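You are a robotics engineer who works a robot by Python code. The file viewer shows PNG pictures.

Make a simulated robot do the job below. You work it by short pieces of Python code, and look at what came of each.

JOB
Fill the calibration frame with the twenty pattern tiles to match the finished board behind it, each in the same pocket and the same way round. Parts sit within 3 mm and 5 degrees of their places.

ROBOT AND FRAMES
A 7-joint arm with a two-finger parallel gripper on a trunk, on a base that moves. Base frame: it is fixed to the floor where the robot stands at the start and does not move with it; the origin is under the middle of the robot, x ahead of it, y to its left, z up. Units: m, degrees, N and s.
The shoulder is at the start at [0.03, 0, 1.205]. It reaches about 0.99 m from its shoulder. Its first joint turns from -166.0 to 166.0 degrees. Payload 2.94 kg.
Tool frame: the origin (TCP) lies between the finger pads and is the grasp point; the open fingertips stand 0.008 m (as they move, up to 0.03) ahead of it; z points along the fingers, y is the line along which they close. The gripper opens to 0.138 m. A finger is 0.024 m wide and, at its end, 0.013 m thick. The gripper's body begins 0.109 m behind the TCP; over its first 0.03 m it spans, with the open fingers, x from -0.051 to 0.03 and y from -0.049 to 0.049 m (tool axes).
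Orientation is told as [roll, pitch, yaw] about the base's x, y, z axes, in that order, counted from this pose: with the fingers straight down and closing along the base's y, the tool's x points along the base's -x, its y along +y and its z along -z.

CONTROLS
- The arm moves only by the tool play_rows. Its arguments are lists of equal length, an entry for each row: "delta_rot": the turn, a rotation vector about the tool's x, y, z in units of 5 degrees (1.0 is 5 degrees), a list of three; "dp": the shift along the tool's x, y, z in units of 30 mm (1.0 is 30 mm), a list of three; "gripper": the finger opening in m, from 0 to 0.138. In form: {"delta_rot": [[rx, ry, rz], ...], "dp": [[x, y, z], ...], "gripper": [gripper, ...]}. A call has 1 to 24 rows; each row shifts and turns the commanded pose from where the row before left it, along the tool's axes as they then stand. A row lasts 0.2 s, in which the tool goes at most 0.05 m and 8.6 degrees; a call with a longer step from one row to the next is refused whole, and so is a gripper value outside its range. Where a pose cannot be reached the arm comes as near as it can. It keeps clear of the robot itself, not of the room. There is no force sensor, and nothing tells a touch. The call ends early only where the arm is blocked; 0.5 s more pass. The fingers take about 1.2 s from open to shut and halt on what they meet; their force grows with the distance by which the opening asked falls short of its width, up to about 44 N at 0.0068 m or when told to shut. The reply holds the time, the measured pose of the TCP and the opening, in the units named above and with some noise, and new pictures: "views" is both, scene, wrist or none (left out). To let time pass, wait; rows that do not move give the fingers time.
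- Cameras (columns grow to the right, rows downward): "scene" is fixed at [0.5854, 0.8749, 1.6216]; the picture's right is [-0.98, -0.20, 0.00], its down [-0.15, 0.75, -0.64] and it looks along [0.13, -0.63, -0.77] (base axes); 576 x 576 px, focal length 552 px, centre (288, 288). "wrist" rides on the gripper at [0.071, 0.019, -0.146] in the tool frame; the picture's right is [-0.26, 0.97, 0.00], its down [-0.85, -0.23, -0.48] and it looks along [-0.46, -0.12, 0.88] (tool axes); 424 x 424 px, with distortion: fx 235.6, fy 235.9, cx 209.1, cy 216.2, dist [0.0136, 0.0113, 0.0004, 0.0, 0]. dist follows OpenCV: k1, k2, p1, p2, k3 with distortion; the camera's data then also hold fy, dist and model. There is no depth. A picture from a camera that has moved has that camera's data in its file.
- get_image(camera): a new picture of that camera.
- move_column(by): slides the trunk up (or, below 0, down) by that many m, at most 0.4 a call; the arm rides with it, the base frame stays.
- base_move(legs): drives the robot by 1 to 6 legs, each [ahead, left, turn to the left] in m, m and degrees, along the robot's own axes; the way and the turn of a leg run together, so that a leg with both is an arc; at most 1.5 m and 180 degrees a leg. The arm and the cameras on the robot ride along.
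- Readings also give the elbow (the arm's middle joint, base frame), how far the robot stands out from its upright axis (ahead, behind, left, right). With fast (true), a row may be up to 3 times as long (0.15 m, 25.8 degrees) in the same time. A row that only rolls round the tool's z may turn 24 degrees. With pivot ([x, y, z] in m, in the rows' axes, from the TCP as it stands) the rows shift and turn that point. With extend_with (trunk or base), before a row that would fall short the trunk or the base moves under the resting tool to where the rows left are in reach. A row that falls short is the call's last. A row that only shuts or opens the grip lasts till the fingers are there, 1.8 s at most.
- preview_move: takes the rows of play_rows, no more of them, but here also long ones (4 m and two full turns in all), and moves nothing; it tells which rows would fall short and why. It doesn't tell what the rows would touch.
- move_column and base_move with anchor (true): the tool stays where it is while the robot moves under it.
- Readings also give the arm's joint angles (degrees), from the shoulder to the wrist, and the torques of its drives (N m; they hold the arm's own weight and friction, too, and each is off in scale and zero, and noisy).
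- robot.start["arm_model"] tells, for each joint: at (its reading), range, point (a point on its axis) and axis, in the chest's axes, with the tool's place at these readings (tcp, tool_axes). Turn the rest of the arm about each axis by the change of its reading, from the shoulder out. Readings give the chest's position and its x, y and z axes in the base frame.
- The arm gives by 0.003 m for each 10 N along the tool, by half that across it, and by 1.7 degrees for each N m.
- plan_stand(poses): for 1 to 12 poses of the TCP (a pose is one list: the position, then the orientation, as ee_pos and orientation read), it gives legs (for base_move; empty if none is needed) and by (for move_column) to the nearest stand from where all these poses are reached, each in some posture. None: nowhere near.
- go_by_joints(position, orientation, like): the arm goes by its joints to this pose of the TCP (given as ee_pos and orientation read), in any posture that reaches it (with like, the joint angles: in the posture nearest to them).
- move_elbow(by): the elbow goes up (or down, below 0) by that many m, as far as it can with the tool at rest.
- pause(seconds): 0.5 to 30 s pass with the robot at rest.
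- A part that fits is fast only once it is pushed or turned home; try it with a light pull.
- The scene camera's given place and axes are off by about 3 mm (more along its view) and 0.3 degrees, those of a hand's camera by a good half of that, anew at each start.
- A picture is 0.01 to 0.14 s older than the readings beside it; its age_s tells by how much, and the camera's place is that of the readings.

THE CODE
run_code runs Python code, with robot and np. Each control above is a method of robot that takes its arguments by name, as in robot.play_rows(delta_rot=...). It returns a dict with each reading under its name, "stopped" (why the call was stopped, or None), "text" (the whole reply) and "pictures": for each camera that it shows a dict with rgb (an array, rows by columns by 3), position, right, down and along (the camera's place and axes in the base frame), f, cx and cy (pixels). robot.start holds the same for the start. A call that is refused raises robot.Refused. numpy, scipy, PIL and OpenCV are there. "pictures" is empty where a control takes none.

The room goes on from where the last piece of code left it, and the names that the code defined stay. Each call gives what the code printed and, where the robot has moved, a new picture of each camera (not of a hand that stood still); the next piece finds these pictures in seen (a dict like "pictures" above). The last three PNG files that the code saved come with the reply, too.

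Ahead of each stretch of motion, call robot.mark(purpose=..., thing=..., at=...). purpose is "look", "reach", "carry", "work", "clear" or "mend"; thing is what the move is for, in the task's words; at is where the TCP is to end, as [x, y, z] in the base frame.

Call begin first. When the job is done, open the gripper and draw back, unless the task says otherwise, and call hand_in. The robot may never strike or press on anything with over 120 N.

Request:
begin()

```text
The code runs in /workdir/runs/start0.
clock: 0.0
ee_pos: [0.4265, 0.068, 1.1592]
orientation: [0.0, 0.0, 0.1]
finger_gap: 0.138
joint angles: [-19.5, 6.6, -10.6, 110.2, 1.4, 63.3, 8.3]
joint torques: [2.01, -13.29, -0.39, -10.4, -0.05, 0.17, -0.01]
elbow: [0.102, 0.0171, 1.5588]
trunk travel left (down, up): [-0.425, 0.029]
robot x, y, heading: [-0.0031, 0.0012, 0.1]
stands out: [0.478, 0.283, 0.283, 0.283]
chest position: [0.0002, 0.0, 1.2041]
chest axes: [[1.0, 0.0, 0.0], [0.0, 1.0, 0.0], [0.0, 0.0, 1.0]]
at 0 s; pictures: scene, wrist
```

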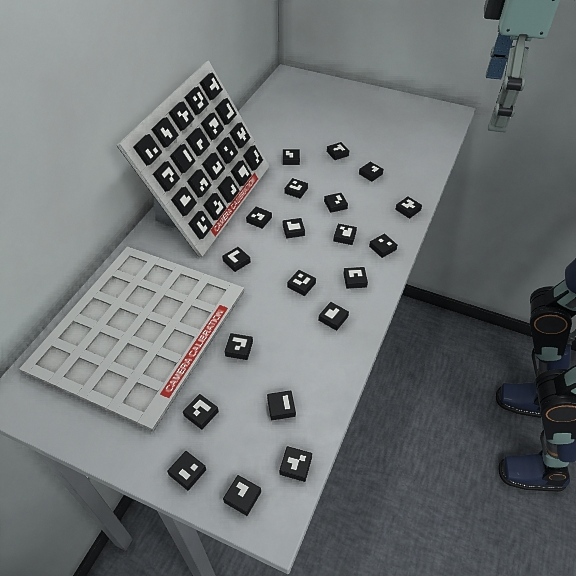

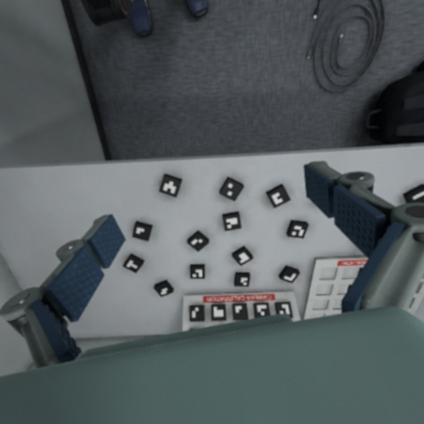

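```python
import json, cv2
from PIL import Image
s=robot.start
for k,v in s.items():
    if k=='pictures':
        for c,p in v.items():
            print(c,{a:(b if a!='rgb' else b.shape) for a,b in p.items()})
    else: print(k,v)
def save(img,name,sc=1,interp=cv2.INTER_CUBIC):
    if sc!=1: img=cv2.resize(img,None,fx=sc,fy=sc,interpolation=interp)
    Image.fromarray(np.clip(img,0,255).astype(np.uint8)).save(name)
S0=s['pictures']['scene'];W0=s['pictures']['wrist']
save(S0['rgb'],'s0.png',2)
save(S0['rgb'][50:270,100:290],'s0b.png',5)
save(W0['rgb'],'w0.png',2.5)
```

```text
stopped None
text clock: 0.0
ee_pos: [0.4265, 0.068, 1.1592]
orientation: [0.0, 0.0, 0.1]
finger_gap: 0.138
joint angles: [-19.5, 6.6, -10.6, 110.2, 1.4, 63.3, 8.3]
joint torques: [2.01, -13.29, -0.39, -10.4, -0.05, 0.17, -0.01]
elbow: [0.102, 0.0171, 1.5588]
trunk travel left (down, up): [-0.425, 0.029]
robot x, y, heading: [-0.0031, 0.0012, 0.1]
stands out: [0.478, 0.283, 0.283, 0.283]
chest position: [0.0002, 0.0, 1.2041]
chest axes: [[1.0, 0.0, 0.0], [0.0, 1.0, 0.0], [0.0, 0.0, 1.0]]
clock 0.0
ee_pos [0.4265, 0.068, 1.1592]
orientation [0.0, 0.0, 0.1]
finger_gap 0.138
joint angles [-19.5, 6.6, -10.6, 110.2, 1.4, 63.3, 8.3]
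joint torques [2.01, -13.29, -0.39, -10.4, -0.05, 0.17, -0.01]
elbow [0.102, 0.0171, 1.5588]
trunk travel left (down, up) [-0.425, 0.029]
robot x, y, heading [-0.0031, 0.0012, 0.1]
stands out [0.478, 0.283, 0.283, 0.283]
chest position [0.0002, 0.0, 1.2041]
chest axes [[1.0, 0.0, 0.0], [0.0, 1.0, 0.0], [0.0, 0.0, 1.0]]
scene {'position': array([0.5854, 0.8749, 1.6216]), 'right': array([-0.9802, -0.1981,  0.    ]), 'down': array([-0.1521,  0.7524, -0.6409]), 'along': array([ 0.1269, -0.6282, -0.7677]), 'f': 551.6, 'cx': 288.0, 'cy': 288.0, 'age_s': 0.083, 'rgb': (576, 576, 3)}
wrist {'position': array([0.3564, 0.0857, 1.3052]), 'right': array([0.2636, 0.9647, 0.0013]), 'down': array([ 0.8479, -0.2323,  0.4767]), 'along': array([ 0.4601, -0.1245, -0.8791]), 'f': 235.6, 'cx': 209.1, 'cy': 216.2, 'fy': 235.9, 'dist': array([0.0136, 0.0113, 0.0004, 0.    , 0.    ]), 'model': 'radial', 'age_s': 0.026, 'rgb': (424, 424, 3)}
arm_model {'at': [-19.53, 6.62, -10.65, 110.19, 1.37, 63.31, 8.33], 'range': [[-164.0, 164.0], [-84.0, 118.0], [-147.0, 147.0], [2.0, 147.0], [-164.0, 164.0], [-115.0, 115.0], [-172.0, 172.0]], 'point': [[0.03, 0.0, -0.14], [0.03, 0.0, 0.0], [0.0417, 0.0042, 0.1073], [0.1027, 0.0191, 0.3537], [0.2168, 0.0366, 0.334], [0.4272, 0.0674, 0.2271], [0.4272, 0.0675, 0.1571]], 'axis': [[0.0, 0.0, -1.0], [-0.3343, 0.9425, 0.0], [0.1087, 0.0385, 0.9933], [-0.1555, 0.9876, -0.0213], [0.884, 0.1295, -0.4492], [-0.1449, 0.9894, 0.0001], [0.0, 0.0001, -1.0]], 'slides': [False, False, False, False, False, False, False], 'tcp': [0.4272, 0.0675, -0.0449], 'tool_axes': [[-1.0, 0.0, 0.0], [0.0, 1.0, 0.0001], [0.0, 0.0001, -1.0]]}
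at 0 s; pictures: s0.png, s0b.png, w0.png
```

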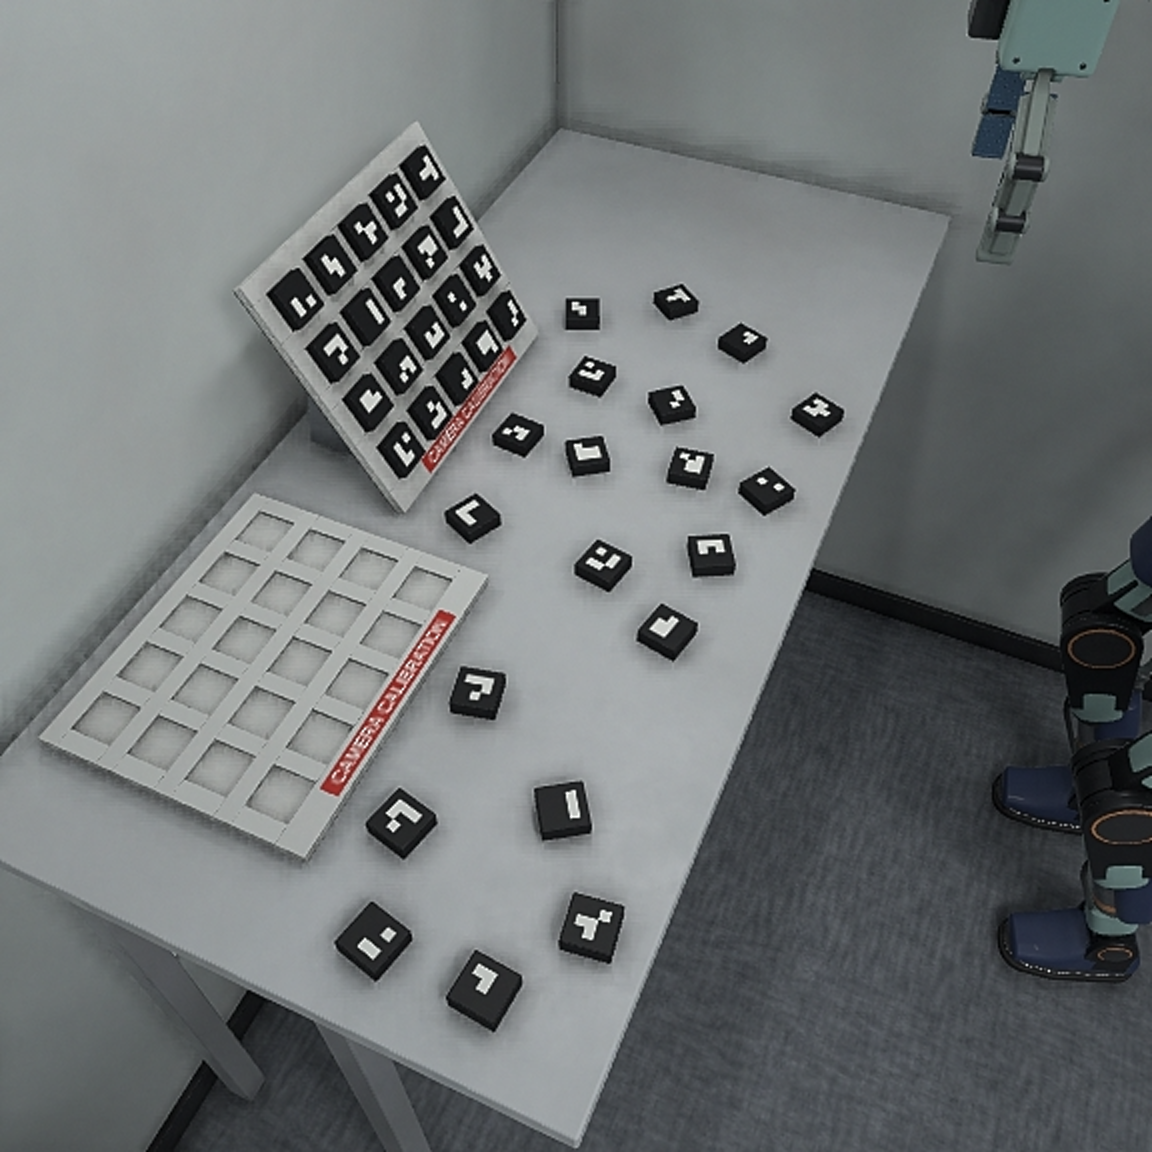

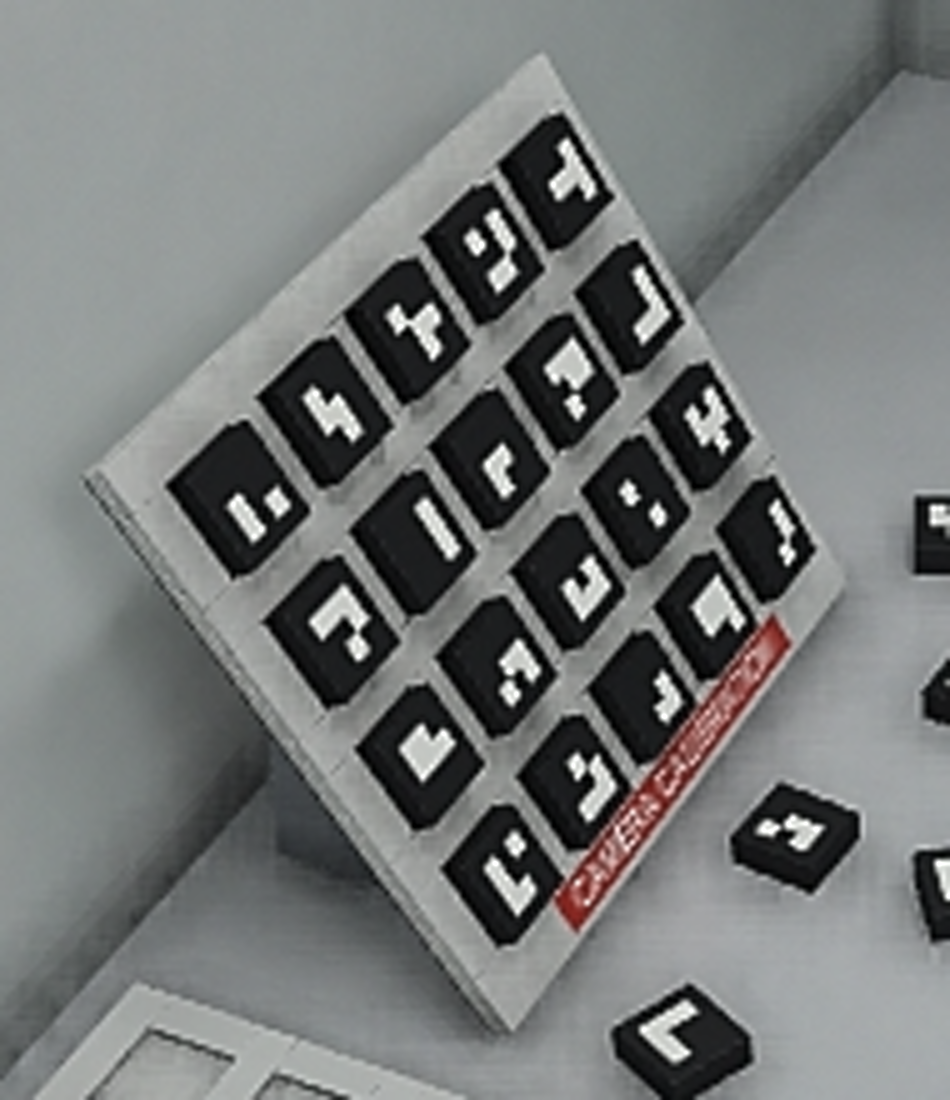

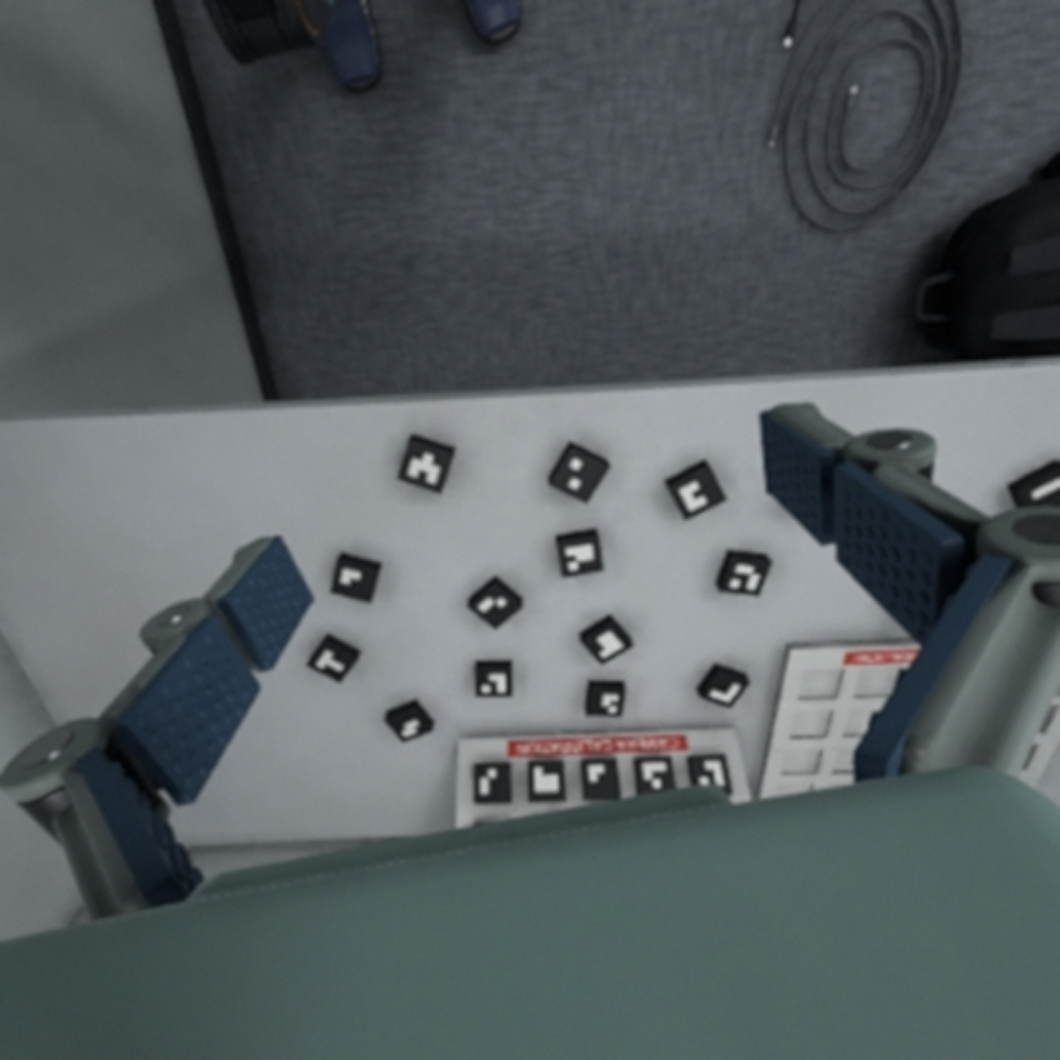

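```python
def grab(cam,n=1):
    ps=[]
    for i in range(n):
        r=robot.get_image(camera=cam); ps.append(r['pictures'][cam])
    p=dict(ps[-1]); p['rgb']=np.mean([q['rgb'].astype(np.float32) for q in ps],0)
    for k in ['position','right','down','along']:
        p[k]=np.mean([q[k] for q in ps],0)
    p['all']=ps; p['r']=r
    return p
SA=grab('scene',8); WA=grab('wrist',6)
print(SA['r']['text'])
for q in WA['all']: print(q['position'],q['right'],q['along'])
print(np.std([q['rgb'].astype(float) for q in SA['all']],0).mean(),np.std([q['rgb'].astype(float) for q in WA['all']],0).mean())
save(SA['rgb'][50:270,100:290],'s0b.png',5)
save(SA['rgb'][130:340,210:430],'s0c.png',5)
save(SA['rgb'][230:530,10:330],'s0d.png',3.5)
```

```text
taken
[0.3564 0.0857 1.3052] [0.2636 0.9647 0.0013] [ 0.4601 -0.1245 -0.8791]
[0.3564 0.0857 1.3052] [0.2636 0.9647 0.0013] [ 0.4601 -0.1245 -0.8791]
[0.3564 0.0857 1.3052] [0.2636 0.9647 0.0013] [ 0.4601 -0.1245 -0.8791]
[0.3564 0.0857 1.3052] [0.2636 0.9647 0.0013] [ 0.4601 -0.1245 -0.8791]
[0.3564 0.0857 1.3052] [0.2636 0.9647 0.0013] [ 0.4601 -0.1245 -0.8791]
[0.3564 0.0857 1.3052] [0.2636 0.9647 0.0013] [ 0.4601 -0.1245 -0.8791]
0.6992638776641307 2.7469879153232544
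at 0 s; pictures: s0b.png, s0c.png, s0d.png
```

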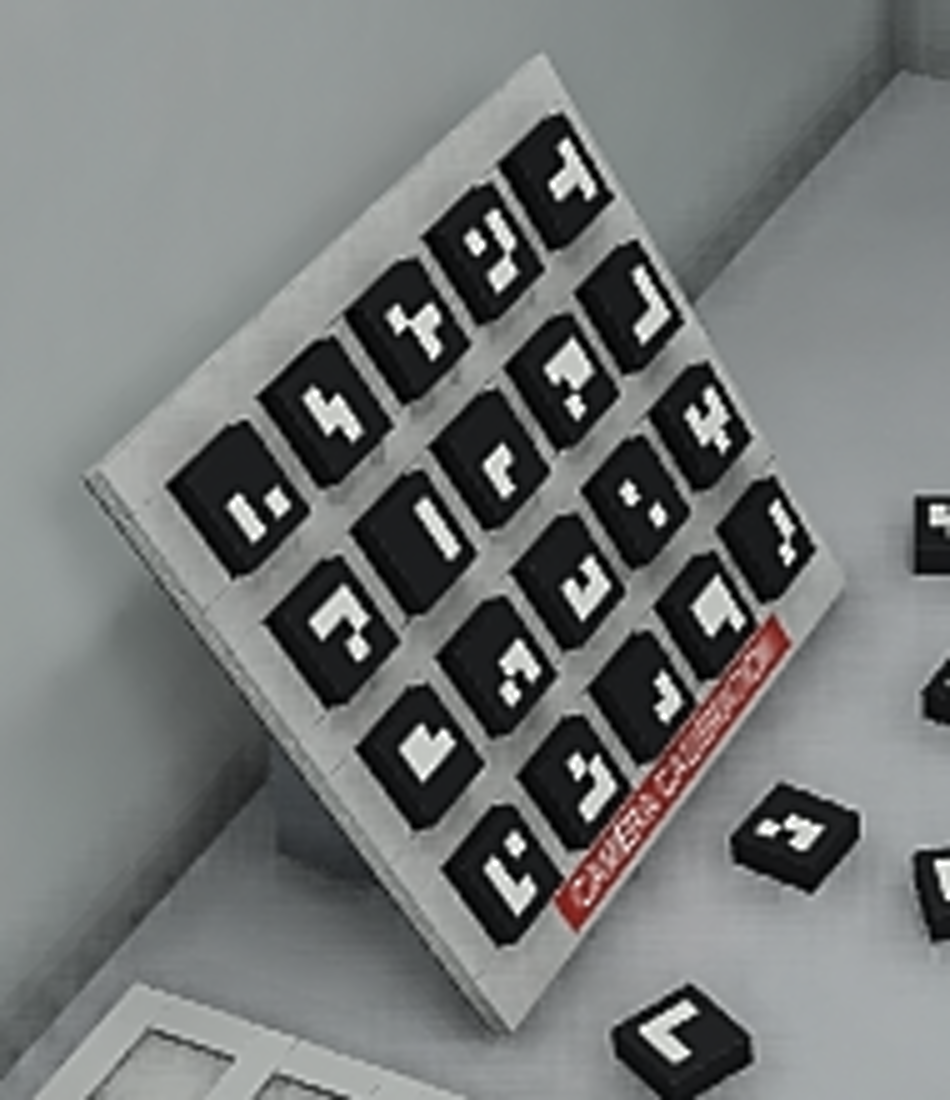

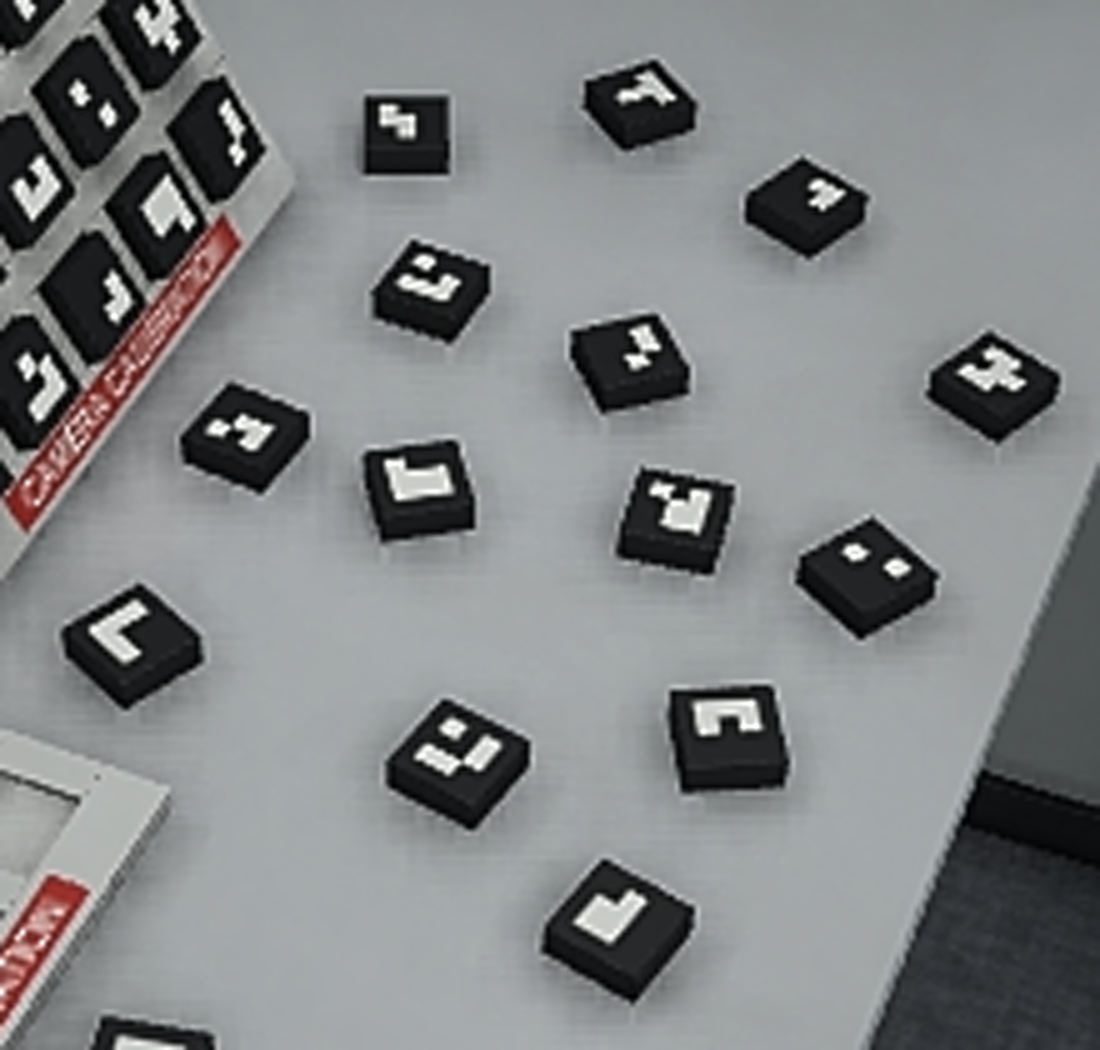

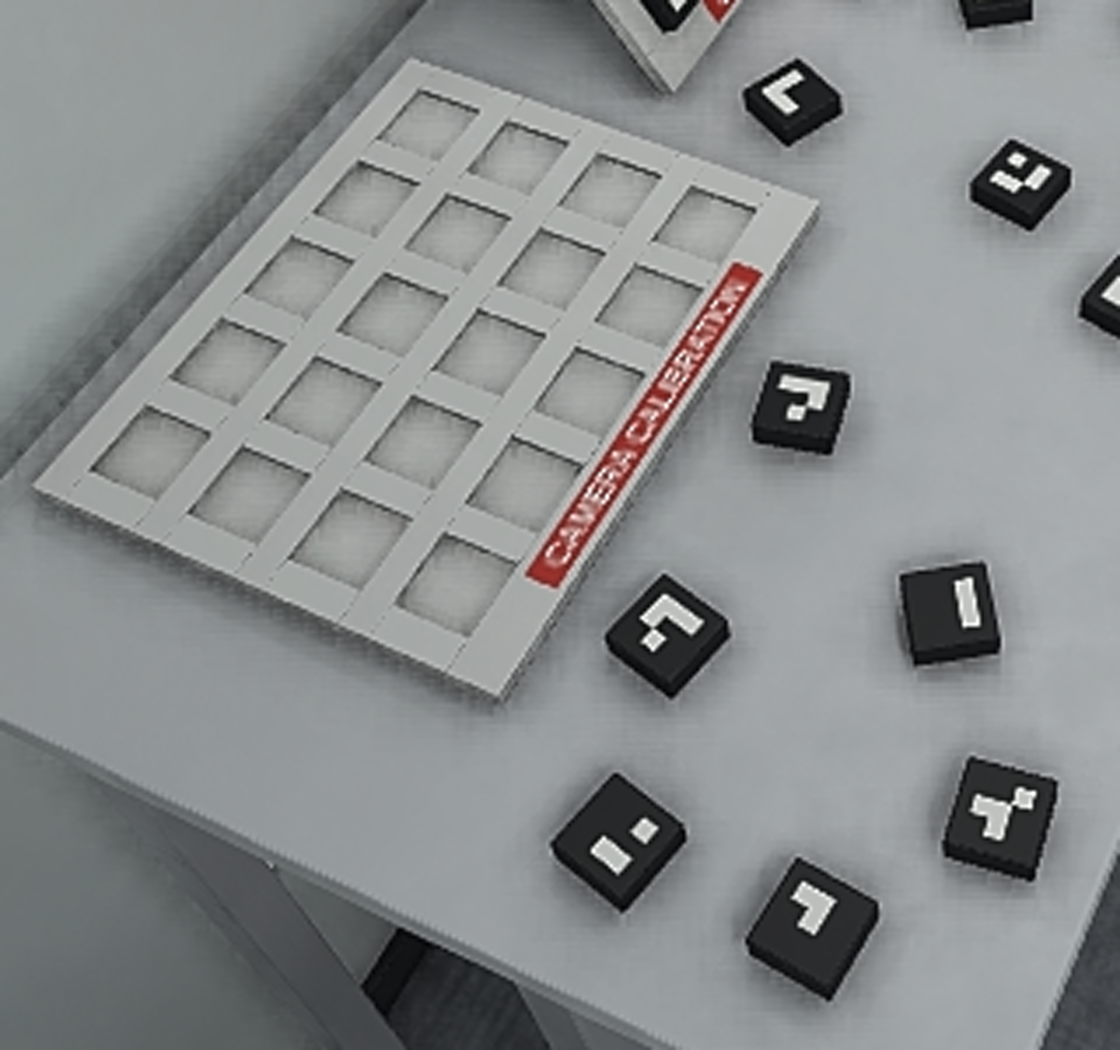

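```python
from scipy.optimize import least_squares
from scipy.spatial.transform import Rotation as Rot
from scipy import ndimage as ndi
def camR(p):
    M=np.array([p['right'],p['down'],p['along']],float)
    u,_,vt=np.linalg.svd(M); return u@vt
def proj(p,X):
    X=np.asarray(X,float); Y=(X-p['position'])@camR(p).T
    x=Y[...,0]/Y[...,2]; y=Y[...,1]/Y[...,2]
    if 'dist' in p:
        k1,k2,p1,p2,k3=p['dist']; r2=x*x+y*y; k=1+k1*r2+k2*r2*r2+k3*r2**3
        x,y=x*k+2*p1*x*y+p2*(r2+2*x*x), y*k+p1*(r2+2*y*y)+2*p2*x*y
    return np.stack([p['f']*x+p['cx'],p.get('fy',p['f'])*y+p['cy']],-1)
def ray(p,uv):
    uv=np.asarray(uv,float)
    xd=(uv[...,0]-p['cx'])/p['f']; yd=(uv[...,1]-p['cy'])/p.get('fy',p['f'])
    x,y=xd.copy(),yd.copy()
    if 'dist' in p:
        k1,k2,p1,p2,k3=p['dist']
        for i in range(8):
            r2=x*x+y*y; k=1+k1*r2+k2*r2*r2+k3*r2**3
            x,y=(xd-2*p1*x*y-p2*(r2+2*x*x))/k,(yd-p1*(r2+2*y*y)-2*p2*x*y)/k
    d=np.stack([x,y,np.ones_like(x)],-1)@camR(p)
    return d/np.linalg.norm(d,axis=-1,keepdims=True)
def onz(p,uv,z):
    d=ray(p,uv); t=(z-p['position'][2])/d[...,2]
    return p['position']+d*t[...,None]
def tri(ps,uvs):
    A=np.zeros((3,3));b=np.zeros(3)
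    for p,uv in zip(ps,uvs):
        d=ray(p,uv); P=np.eye(3)-np.outer(d,d); A+=P; b+=P@p['position']
    return np.linalg.solve(A,b)
def gray(p): return np.asarray(p['rgb'],np.float32).mean(2)
sc_px={1:(291,156),2:(338,150),3:(371,171),4:(296,187),5:(336,202),6:(408,207),7:(259,217),8:(294,227),9:(345,234),10:(383,245),11:(236,259),12:(301,282),13:(355,277),14:(333,315),15:(239,346),16:(201,411),17:(281,405),18:(187,470),19:(242,494),20:(296,463)}
w_px={6:(171,185),10:(231,188),13:(278,196),3:(142,231),5:(198,240),9:(232,221),12:(297,229),2:(133,263),4:(197,271),8:(242,256),1:(164,288),7:(242,279),11:(289,274)}
def whitec(p,uv,th):
    g=gray(p); m=g<th; f=ndi.binary_fill_holes(m); lab,n=ndi.label(f); l=lab[int(uv[1]),int(uv[0])]
    mm=ndi.binary_erosion(lab==l,iterations=1); w=np.clip(g-60,0,None)*mm
    yy,xx=np.indices(g.shape); return np.array([(w*xx).sum(),(w*yy).sum()])/w.sum()
for k in w_px:
    a=whitec(SA,sc_px[k],90); b=whitec(WA,w_px[k],105)
    for off in (0,0.5):
        X=tri([SA,WA],[a+off,b+off]); print(k,off,X.round(4),(proj(SA,X)-a-off).round(2),(proj(WA,X)-b-off).round(2))
```

```text
6 0 [ 0.5105 -0.0424  0.8398] [0.15 0.13] [-0.03  0.2 ]
6 0.5 [ 0.5104 -0.0409  0.8407] [-0.26 -0.23] [ 0.05 -0.35]
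10 0 [0.5495 0.0785 0.8387] [0.22 0.18] [-0.04  0.26]
10 0.5 [0.5494 0.0798 0.8396] [-0.22 -0.19] [ 0.04 -0.27]
13 0 [0.5978 0.1714 0.8376] [0.36 0.31] [-0.08  0.41]
13 0.5 [0.5976 0.1725 0.8385] [-0.08 -0.07] [ 0.02 -0.1 ]
3 0 [ 0.5926 -0.1458  0.8407] [0.23 0.31] [-0.1   0.36]
3 0.5 [ 0.5921 -0.1435  0.8423] [-0.09 -0.13] [ 0.04 -0.15]
5 0 [ 0.6584 -0.0288  0.839 ] [0.31 0.41] [-0.11  0.45]
5 0.5 [ 0.6579 -0.0271  0.8404] [-0.03 -0.04] [ 0.01 -0.04]
9 0 [0.6285 0.0646 0.8384] [0.32 0.34] [-0.08  0.41]
9 0.5 [0.6282 0.066  0.8395] [-0.07 -0.08] [ 0.02 -0.09]
12 0 [0.6939 0.2089 0.837 ] [0.43 0.45] [-0.1   0.49]
12 0.5 [0.6936 0.2099 0.8381] [0.02 0.02] [-0.    0.02]
2 0 [ 0.6817 -0.2068  0.8401] [0.27 0.52] [-0.2   0.53]
2 0.5 [ 0.6808 -0.2039  0.8421] [0.03 0.06] [-0.02  0.06]
4 0 [ 0.7558 -0.0527  0.8386] [0.37 0.62] [-0.16  0.6 ]
4 0.5 [ 0.7549 -0.0507  0.8403] [0.09 0.15] [-0.04  0.15]
8 0 [0.7368 0.0703 0.8379] [0.4  0.55] [-0.12  0.55]
8 0.5 [0.7362 0.0717 0.8393] [0.06 0.08] [-0.02  0.08]
1 0 [ 0.7913 -0.1608  0.8397] [0.33 0.7 ] [-0.23  0.65]
1 0.5 [ 0.7901 -0.1581  0.8417] [0.11 0.23] [-0.08  0.22]
7 0 [0.8131 0.0558 0.8379] [0.42 0.67] [-0.14  0.62]
7 0.5 [0.8123 0.0574 0.8394] [0.12 0.19] [-0.04  0.18]
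11 0 [0.8343 0.1754 0.8371] [0.49 0.69] [-0.11  0.63]
11 0.5 [0.8335 0.1766 0.8384] [0.15 0.21] [-0.03  0.19]
at 0 s; pictures: none, as the robot has not moved
```

```python
def sample(p,X,img=None,interp=cv2.INTER_CUBIC):
    uv=proj(p,X)-0.5
    im=np.asarray(p['rgb'],np.float32) if img is None else img
    return cv2.remap(im,uv[...,0].astype(np.float32),uv[...,1].astype(np.float32),interp)
def topview(p,z,x0,x1,y0,y1,res=0.001):
    # up = +x, left = +y
    xs=np.arange(x1,x0,-res); ys=np.arange(y1,y0,-res)
    X=np.stack(np.broadcast_arrays(xs[:,None],ys[None,:],z),-1)
    return sample(p,X)
save(topview(SA,0.84,0.4,1.15,-0.35,0.85),'t.png')
save(topview(SA,0.83,0.65,1.1,0.2,0.7,0.0005),'t2.png')
```

```text
at 0 s; pictures: t.png, t2.png
```

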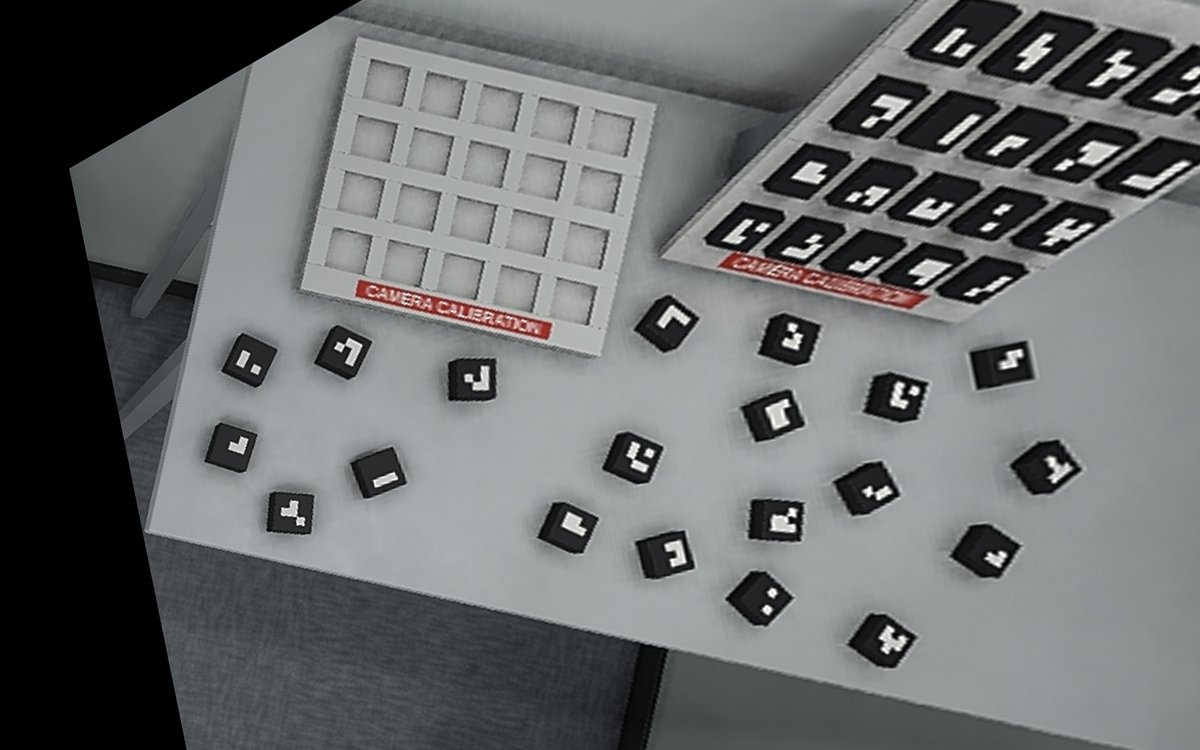

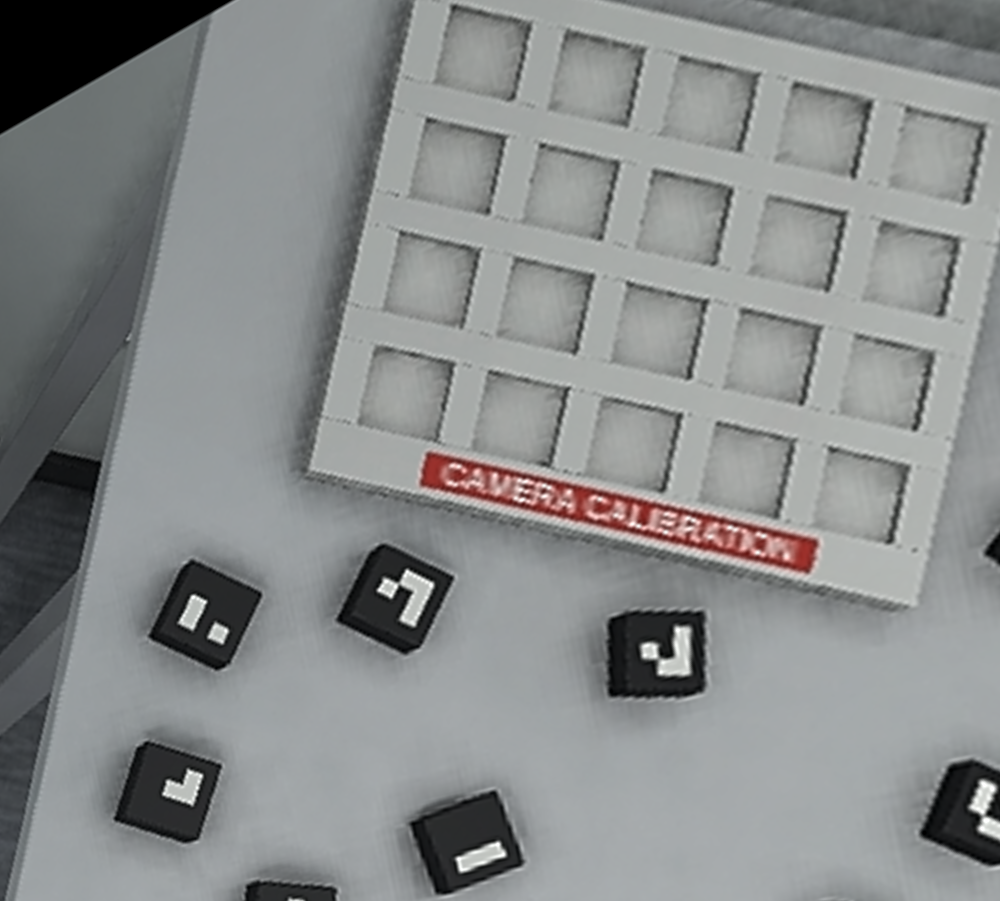

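```python
from scipy.special import erf
from scipy.spatial import ConvexHull
def Rz(deg):
    a=np.radians(deg); return np.array([[np.cos(a),-np.sin(a),0],[np.sin(a),np.cos(a),0],[0,0,1]])
SQ=np.array([[1,1],[-1,1],[-1,-1],[1,-1]],float)
def softpoly(P,U,V,sig):
    P=np.asarray(P); n=len(P)
    area=np.sum(P[:,0]*np.roll(P[:,1],-1)-P[:,1]*np.roll(P[:,0],-1)); sg=np.sign(area)
    out=np.ones_like(U); dmin=np.full_like(U,1e9)
    for i in range(n):
        a=P[i];b=P[(i+1)%n]; e=b-a; L=np.hypot(*e)
        if L<1e-6: continue
        d=sg*(e[0]*(V-a[1])-e[1]*(U-a[0]))/L
        out=out*(0.5+0.5*erf(d/(sig*1.41421))); dmin=np.minimum(dmin,d)
    return out,dmin
# tile local frame: x = 'up' of pattern, y = 'left' of pattern; pat[r,c]: r=0 top, c=0 left
def tile_layers(p,c,R,a,h,cell,U,V,sig):
    top=np.c_[SQ*a/2,np.zeros(4)]@R.T+c; bot=top-R[:,2]*h
    P=proj(p,np.r_[top,bot]); H=P[ConvexHull(P).vertices]
    hull,dm=softpoly(H,U,V,sig); tp,_=softpoly(P[:4],U,V,sig)
    cells=[]
    for r in range(3):
        for q in range(3):
            C=np.c_[SQ*cell/2+[(1-r)*cell,(1-q)*cell],np.zeros(4)]@R.T+c
            cells.append(softpoly(proj(p,C),U,V,sig)[0])
    return hull,dm,tp,np.array(cells)
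def tile_res(p,g,win,c,R,a,h,cell,sig,pat=None,mask=None,full=False):
    u0,u1,v0,v1=win; V,U=np.mgrid[v0:v1,u0:u1]+0.5
    hull,dm,tp,cells=tile_layers(p,c,R,a,h,cell,U,V,sig)
    bg=1-hull; Un=(U-U.mean())/20; Vn=(V-V.mean())/20
    ao=bg*np.exp(np.minimum(dm,0)/4)
    B=[bg,bg*Un,bg*Vn,ao,ao*Un,ao*Vn,hull-tp,tp]
    if pat is None: B+=list(cells)
    else: B.append(np.tensordot(np.ravel(pat),cells,1))
    B=np.array(B).reshape(len(B),-1).T; y=g[v0:v1,u0:u1].ravel()
    if mask is not None: B=B[mask.ravel()]; y=y[mask.ravel()]
    co=np.linalg.solve(B.T@B+1e-3*np.eye(B.shape[1]),B.T@y)
    if full: return B@co-y,co,(B@co)
    return B@co-y
def mkwin(p,c,R,a,h,m=3):
    top=np.c_[SQ*a/2,np.zeros(4)]@R.T+c; P=proj(p,np.r_[top,top-R[:,2]*h])
    Hh,Ww=p['rgb'].shape[:2]
    win=(max(0,int(P[:,0].min()-m)),min(Ww,int(P[:,0].max()+m+1)),max(0,int(P[:,1].min()-m)),min(Hh,int(P[:,1].max()+m+1)))
    u0,u1,v0,v1=win; V,U=np.mgrid[v0:v1,u0:u1]+0.5
    _,dm=softpoly(P[ConvexHull(P).vertices],U,V,1)
    return win,dm>-m
gS=gray(SA); T={}
for k,uv in sc_px.items():
    c0=onz(SA,np.array(uv)+0.5,0.833); c0[2]=0.84
    best=None
    win,_=mkwin(SA,c0,Rz(0),0.055,0.015,2); 
    for y0 in (0,22,45,67):
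        f=lambda x: tile_res(SA,gS,win,np.array([x[0]/1000,x[1]/1000,0.84]),Rz(x[2]),0.04,0.015,0.008,0.6)
        r=least_squares(f,[c0[0]*1000,c0[1]*1000,y0],diff_step=None,max_nfev=20)
        if best is None or r.cost<best.cost: best=r
    x=best.x; c=np.array([x[0]/1000,x[1]/1000,0.84]); yaw=(x[2]+45)%90-45
    win,mask=mkwin(SA,c,Rz(yaw),0.04,0.015)
    res,co,_=tile_res(SA,gS,win,c,Rz(yaw),0.04,0.015,0.008,0.6,mask=mask,full=True)
    pat=(co[8:]>90).astype(int).reshape(3,3)
    f=lambda x: tile_res(SA,gS,win,np.array([x[0]/1000,x[1]/1000,0.84]),Rz(x[2]),x[3]/1000,x[4]/1000,x[5]/1000,x[6],pat,mask)
    r=least_squares(f,[c[0]*1000,c[1]*1000,yaw,40,15,8,0.6])
    T[k]=dict(c=np.array([r.x[0]/1000,r.x[1]/1000,0.84]),yaw=r.x[2],pat=pat)
    print(k,r.x.round(2),co[8:].round(0),round(np.sqrt(np.mean(r.fun**2)),1))
```

```text
1 [ 7.8712e+02 -1.6118e+02  1.1270e+01  3.8860e+01  1.4950e+01  7.9600e+00
  1.5000e-01] [-25. 193. 238. 213. 229.   0.  -1.   4.   6.] 12.0
2 [ 6.8375e+02 -2.0525e+02  3.8090e+01  3.7640e+01  1.5590e+01  8.1000e+00
  2.1000e-01] [-15. 236.  -8. -35. 209. -22. 234. 173. 223.] 10.0
3 [ 5.9941e+02 -1.4473e+02 -3.3980e+01  3.8280e+01  1.5380e+01  8.1700e+00
  2.0000e-01] [  6.   6.  -9.  12. -29. 229.  -9. 227. 205.] 9.9
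4 [ 7.5433e+02 -5.4230e+01 -1.5890e+01  3.8220e+01  1.5760e+01  8.0300e+00
  2.2000e-01] [250. -23. 275. 223. -11.   3. 209. 235.   4.] 11.8
5 [ 6.6253e+02 -2.4880e+01  2.9530e+01  3.8560e+01  1.5090e+01  8.0900e+00
  2.2000e-01] [-10.   7.   4. 255. -23.  -3. -21. 219. 225.] 10.8
6 [ 5.0872e+02 -4.0520e+01 -3.5940e+01  3.8290e+01  1.5450e+01  8.1100e+00
  2.2000e-01] [236. -29. 225. 203. 173. 200. -21. 233. -15.] 11.0
7 [ 8.1287e+02  5.3160e+01 -1.8590e+01  3.8440e+01  1.5230e+01  8.0800e+00
  2.1000e-01] [252. -15.   7. -34. 236.  -7. 225. 203.  -1.] 10.2
8 [7.3603e+02 6.9800e+01 2.2840e+01 3.8710e+01 1.5170e+01 8.0800e+00
 2.4000e-01] [211. 181. 238. 182. 204.  -7. 211. 213.  11.] 12.5
9 [ 6.305e+02  6.680e+01 -4.830e+00  3.904e+01  1.488e+01  8.060e+00
  2.000e-01] [  8. -18. 249. 204. 212.  -5. 205. 174. 233.] 13.4
10 [ 5.5174e+02  8.3570e+01 -4.3320e+01  3.8530e+01  1.5260e+01  8.0300e+00
  2.4000e-01] [-13. 240.  -6.   3. -14.  -4.   6.  -6. 241.] 9.9
11 [ 8.2889e+02  1.7689e+02 -3.7570e+01  3.8460e+01  1.5580e+01  8.1300e+00
  2.4000e-01] [204. 202. 225. 198. -12.  -7. 213.   5.   9.] 10.4
12 [ 6.9321e+02  2.1137e+02 -2.3300e+01  3.8620e+01  1.5280e+01  8.0500e+00
  2.4000e-01] [222. -11. 233. 216.  -8.  -7. -10. 216. 211.] 9.2
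13 [5.9577e+02 1.7872e+02 1.6190e+01 3.8910e+01 1.5240e+01 8.1500e+00
 2.2000e-01] [ -2. 212. 197.   6. -27. 200. -13. 202. 200.] 10.7
14 [ 6.2286e+02  2.7679e+02 -2.4800e+01  3.8770e+01  1.5340e+01  8.0800e+00
  2.5000e-01] [185. 188. -10. 185. 173. 205.  -2.  -0.  -2.] 9.6
15 [ 7.7237e+02  3.7369e+02 -8.0000e-02  3.9080e+01  1.5080e+01  8.0600e+00
  2.4000e-01] [  0.  -5. 197. 208. -15. 189.  -8. 193. 185.] 9.5
16 [ 8.0007e+02  5.0365e+02 -2.5920e+01  3.8670e+01  1.6290e+01  8.0300e+00
  2.0000e-01] [-12. 187. 176. 195. -11. 172.  -3.  -2. 183.] 10.6
17 [6.7825e+02 4.6833e+02 2.1240e+01 3.9310e+01 1.4410e+01 8.0800e+00
 1.9000e-01] [  7.   6.   7.  -1.  -1.  -1. 187. 176. 190.] 12.0
18 [ 7.9172e+02  5.9831e+02 -2.5480e+01  3.9000e+01  1.5650e+01  8.0400e+00
  2.1000e-01] [ -3.   3.   3. 177.   1.  -2. 177.  -4. 186.] 10.5
19 [ 7.0361e+02  6.1719e+02 -1.7550e+01  3.9050e+01  1.6270e+01  8.0400e+00
  1.9000e-01] [  3.  -5. 174.  -0. 173. 165.   3.  -2.   0.] 10.1
20 [ 6.3777e+02  5.5727e+02 -4.7800e+00  3.9380e+01  1.5110e+01  8.0100e+00
  1.7000e-01] [ -4. 177.   1. 176. 167.  -3.   0.  -6. 191.] 12.0
at 0 s; pictures: none, as the robot has not moved
```

```python
np.set_printoptions(suppress=True,linewidth=170)
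# approx top-face centres in the 5x crop
obs={(0,0):(252,495),(0,4):(568,172),(3,0):(512,872),(3,4):(780,535),(1,1):(428,535),(2,3):(650,495)}
def boardR(yaw,tilt): return Rz(yaw)@Rot.from_euler('y',-tilt,degrees=True).as_matrix()
def bpos(x,r,q,pitch=0.058):
    R=boardR(x[3],x[4]); return np.array(x[:3])/1000+R@np.array([(1.5-r)*pitch,(2-q)*pitch,0])
f=lambda x: np.concatenate([proj(SA,bpos(x,r,q))-(np.array(v)/5+[100,50]) for (r,q),v in obs.items()])
r=least_squares(f,[950,0,950,-12,55]); print(r.x,r.fun.round(1)); xb=r.x
def boardview(p,x,res=0.0003):
    R=boardR(x[3],x[4]); a=np.arange(0.14,-0.14,-res); b=np.arange(0.165,-0.165,-res)
    X=np.array(x[:3])/1000+a[:,None,None]*R[:,0]+b[None,:,None]*R[:,1]
    return sample(p,X)
def bres(x,pats=None,ret=False):
    out=[];cos={}
    for r in range(4):
        for q in range(5):
            win,mask=bw[(r,q)]
            res,co,_=tile_res(SA,gS,win,bpos(x,r,q,x[5]/1000),boardR(x[3],x[4]),0.039,x[6]/1000,0.008,0.5,None if pats is None else pats[(r,q)],mask,True)
            out.append(res);cos[(r,q)]=co
    return cos if ret else np.concatenate(out)
xb=np.r_[xb,58,10]
for it in range(2):
    bw={(r,q):mkwin(SA,bpos(xb,r,q,xb[5]/1000),boardR(xb[3],xb[4]),0.04,0.01,1.2) for r in range(4) for q in range(5)}
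    rr=least_squares(bres,xb,max_nfev=12); xb=rr.x; print(xb.round(2),np.sqrt(np.mean(rr.fun**2)))
cos=bres(xb,ret=True); REF={}
for key,co in cos.items():
    REF[key]=(co[8:]>90).astype(int).reshape(3,3); print(key,co[8:].round(0))
save(boardview(SA,xb),'b.png')
for key,P in REF.items():
    m=[(k,n) for k in T for n in range(4) if (np.rot90(T[k]['pat'],n)==P).all()]
    print(key,m)
```

```text
[917.82824684  21.58179905 956.34035213 -12.51897355  60.33984835] [-0.1 -0.7  0.3  0.1  0.6  0.1 -0.3  0.  -0.3  0.3 -0.2  0.3]
[914.9   29.96 961.32 -12.48  59.93  57.1   12.29] 17.046277175287788
[914.15  31.91 962.87 -12.48  59.95  56.98  11.85] 17.64724262299972
(0, 0) [ -5.   3.   4. 208.  -4.   0. 212.  -4. 224.]
(0, 1) [207. -12.   3. 194. 193.  -8. -11. 212. -10.]
(0, 2) [229. -10.  -6.  -3. 196. 208.  -7. 220. -11.]
(0, 3) [238.  -5. 217.   3.  -9. 227. 210. 215.  -3.]
(0, 4) [ -2. -15. 220. 213. 187. 189.   3.  -9. 225.]
(1, 0) [208. 188. 189.   8.  -2. 215.  -3. 224.  -8.]
(1, 1) [  4.  -2. 210.   4.  -3. 206.   4.  -2. 219.]
(1, 2) [ -7.  -7.   4. 195. 210.  -5. 218.  -6.   3.]
(1, 3) [213. 172. 202.  -8. 202. 203. 243.   1.   5.]
(1, 4) [ 10.  -8. 224.   0. -10. 214. 212. 190. 213.]
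(2, 0) [187. 191. -11. 197. 179. 209.  -1.   1.  -1.]
(2, 1) [  6.  -5.  -1.  -6. 208. 197. 233. -13. 219.]
(2, 2) [ -1.   5.  -5. 219.  -9. 223. 201. 195. 206.]
(2, 3) [241.   2.   6.   9.  -4.   6.  -9. 242.  -4.]
(2, 4) [224. -17. 224. 202. 170. 211. -16. 232.  -3.]
(3, 0) [216.  -3. 231. 204.  -6.   7. 196. 212.   1.]
(3, 1) [ -7. 234. -13.   2.  -9. 217. 213. 192. 202.]
(3, 2) [  3.   2.  -7.   3. -14. 219.  -9. 212. 199.]
(3, 3) [195. 174. 204. 205. 176. 192.   9. -14. 234.]
(3, 4) [  7. -12. 223.   5. -21. 232. -14. 253.  -3.]
(0, 0) [(18, 0)]
(0, 1) [(1, 1)]
(0, 2) [(20, 2)]
(0, 3) [(12, 1)]
(0, 4) [(2, 1)]
(1, 0) [(15, 1)]
(1, 1) [(17, 1)]
(1, 2) [(19, 2)]
(1, 3) [(9, 2)]
(1, 4) [(11, 2)]
(2, 0) [(14, 0)]
(2, 1) [(7, 1)]
(2, 2) [(13, 3)]
(2, 3) [(10, 2)]
(2, 4) [(6, 0)]
(3, 0) [(4, 0)]
(3, 1) [(16, 3)]
(3, 2) [(3, 0)]
(3, 3) [(8, 3)]
(3, 4) [(5, 1)]
at 0 s; pictures: b.png
```

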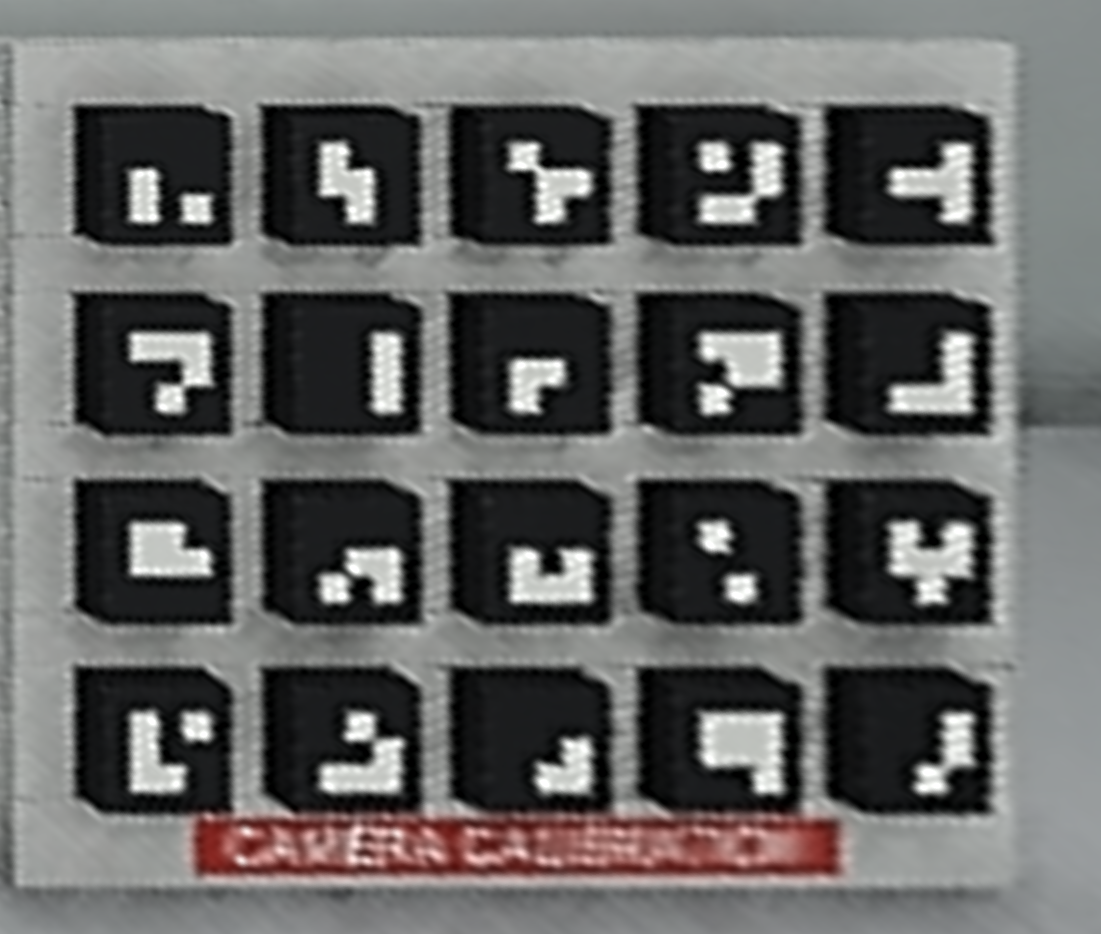

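```python
ASSIGN={key:[(k,n) for k in T for n in range(4) if (np.rot90(T[k]['pat'],n)==P).all()][0] for key,P in REF.items()}
TH=-12.48
def uv_(X): return (np.asarray(X)@Rz(TH))
for name,px in dict(tFL=(290,572),tFR=(474,109),tBR=(281,64),tBLish=(0,432),e1=(400,300)).items():
    X=onz(SA,np.array(px)+0.5,0.825); print(name,X.round(3),uv_(X).round(3))
for name,px in dict(f1=(20,369),f2=(127,247),f3=(244,288),f4=(153,428)).items():
    X=onz(SA,np.array(px)+0.5,0.834); print(name,X.round(3),uv_(X).round(3))
for name,px in dict(toeR=(497,398),toeL=(499,472),heelL=(568,480),leg1=(125,547),wall=(407,291),wall2=(528,330)).items():
    X=onz(SA,np.array(px)+0.5,0.0); print(name,X.round(3),uv_(X).round(3))
for name,px in dict(toe1=(143,36),toe2=(198,17),cab1=(308,50),cab2=(335,92),cab3=(384,20),bag1=(366,120),bag2=(385,142),bag3=(423,68),bag4=(380,95),wall=(108,160),wall2=(68,0)).items():
    X=onz(WA,np.array(px)+0.5,0.0); print(name,X.round(3),uv_(X).round(3))
for k in T: print(k,uv_(T[k]['c']).round(3))
poses=[[1.074,0.457,0.87,0,0,TH],[1.022,0.232,0.87,0,0,TH]]
print(robot.plan_stand(poses=poses)['text'])
poses+= [list(T[k]['c'][:2])+[0.86,0,0,TH] for k in (18,19,20)]
print(robot.plan_stand(poses=poses)['text'])
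poses+= [list(T[k]['c'][:2])+[0.86,0,0,TH] for k in (1,2,3,6)]
print(robot.plan_stand(poses=poses)['text'])
save(SA['rgb'][230:520,440:576],'l.png',3.5)
save(WA['rgb'],'w0.png',2.5)
```

```text
tFL [0.617 0.7   0.825] [0.451 0.817 0.825]
tFR [ 0.365 -0.46   0.825] [ 0.455 -0.37   0.825]
tBR [ 0.899 -0.585  0.825] [ 1.004 -0.377  0.825]
tBLish [1.095 0.596 0.825] [0.94  0.818 0.825]
e1 [0.508 0.211 0.825] [0.45  0.316 0.825]
f1 [1.115 0.49  0.834] [0.983 0.72  0.834]
f2 [1.048 0.191 0.834] [0.982 0.413 0.834]
f3 [0.795 0.248 0.834] [0.722 0.413 0.834]
f4 [0.862 0.546 0.834] [0.724 0.72  0.834]
toeR [ 0.086 -0.125  0.   ] [ 0.111 -0.104  0.   ]
toeL [0.09  0.128 0.   ] [0.061 0.144 0.   ]
heelL [-0.109  0.112  0.   ] [-0.131  0.086  0.   ]
leg1 [1.107 0.548 0.   ] [0.963 0.774 0.   ]
wall [ 0.404 -0.525  0.   ] [ 0.508 -0.426  0.   ]
wall2 [-0.034 -0.428  0.   ] [ 0.059 -0.426  0.   ]
toe1 [ 0.093 -0.141  0.   ] [ 0.121 -0.118  0.   ]
toe2 [0.094 0.112 0.   ] [0.068 0.13  0.   ]
cab1 [0.337 0.559 0.   ] [0.208 0.618 0.   ]
cab2 [0.542 0.675 0.   ] [0.383 0.776 0.   ]
cab3 [0.323 0.871 0.   ] [0.127 0.92  0.   ]
bag1 [0.715 0.825 0.   ] [0.52 0.96 0.  ]
bag2 [0.857 0.926 0.   ] [0.637 1.089 0.   ]
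bag3 [0.554 1.057 0.   ] [0.313 1.152 0.   ]
bag4 [0.615 0.883 0.   ] [0.41  0.995 0.   ]
wall [ 0.552 -0.546  0.   ] [ 0.657 -0.414  0.   ]
wall2 [-0.091 -0.392  0.   ] [-0.004 -0.403  0.   ]
1 [0.803 0.013 0.84 ]
2 [ 0.712 -0.053  0.84 ]
3 [ 0.617 -0.012  0.84 ]
4 [0.748 0.11  0.84 ]
5 [0.652 0.119 0.84 ]
6 [0.505 0.07  0.84 ]
7 [0.782 0.228 0.84 ]
8 [0.704 0.227 0.84 ]
9 [0.601 0.201 0.84 ]
10 [0.521 0.201 0.84 ]
11 [0.771 0.352 0.84 ]
12 [0.631 0.356 0.84 ]
13 [0.543 0.303 0.84 ]
14 [0.548 0.405 0.84 ]
15 [0.673 0.532 0.84 ]
16 [0.672 0.665 0.84 ]
17 [0.561 0.604 0.84 ]
18 [0.644 0.755 0.84 ]
19 [0.554 0.755 0.84 ]
20 [0.502 0.682 0.84 ]
legs: [[0.525, 0.375, 0.0]]
by: -0.3
legs: [[0.525, 0.375, 0.0], [0.0, 0.0, 15.0]]
by: -0.3
legs: [[0.525, 0.15, 0.0]]
by: -0.3
at 0 s; pictures: scene, wrist, l.png, w0.png
```

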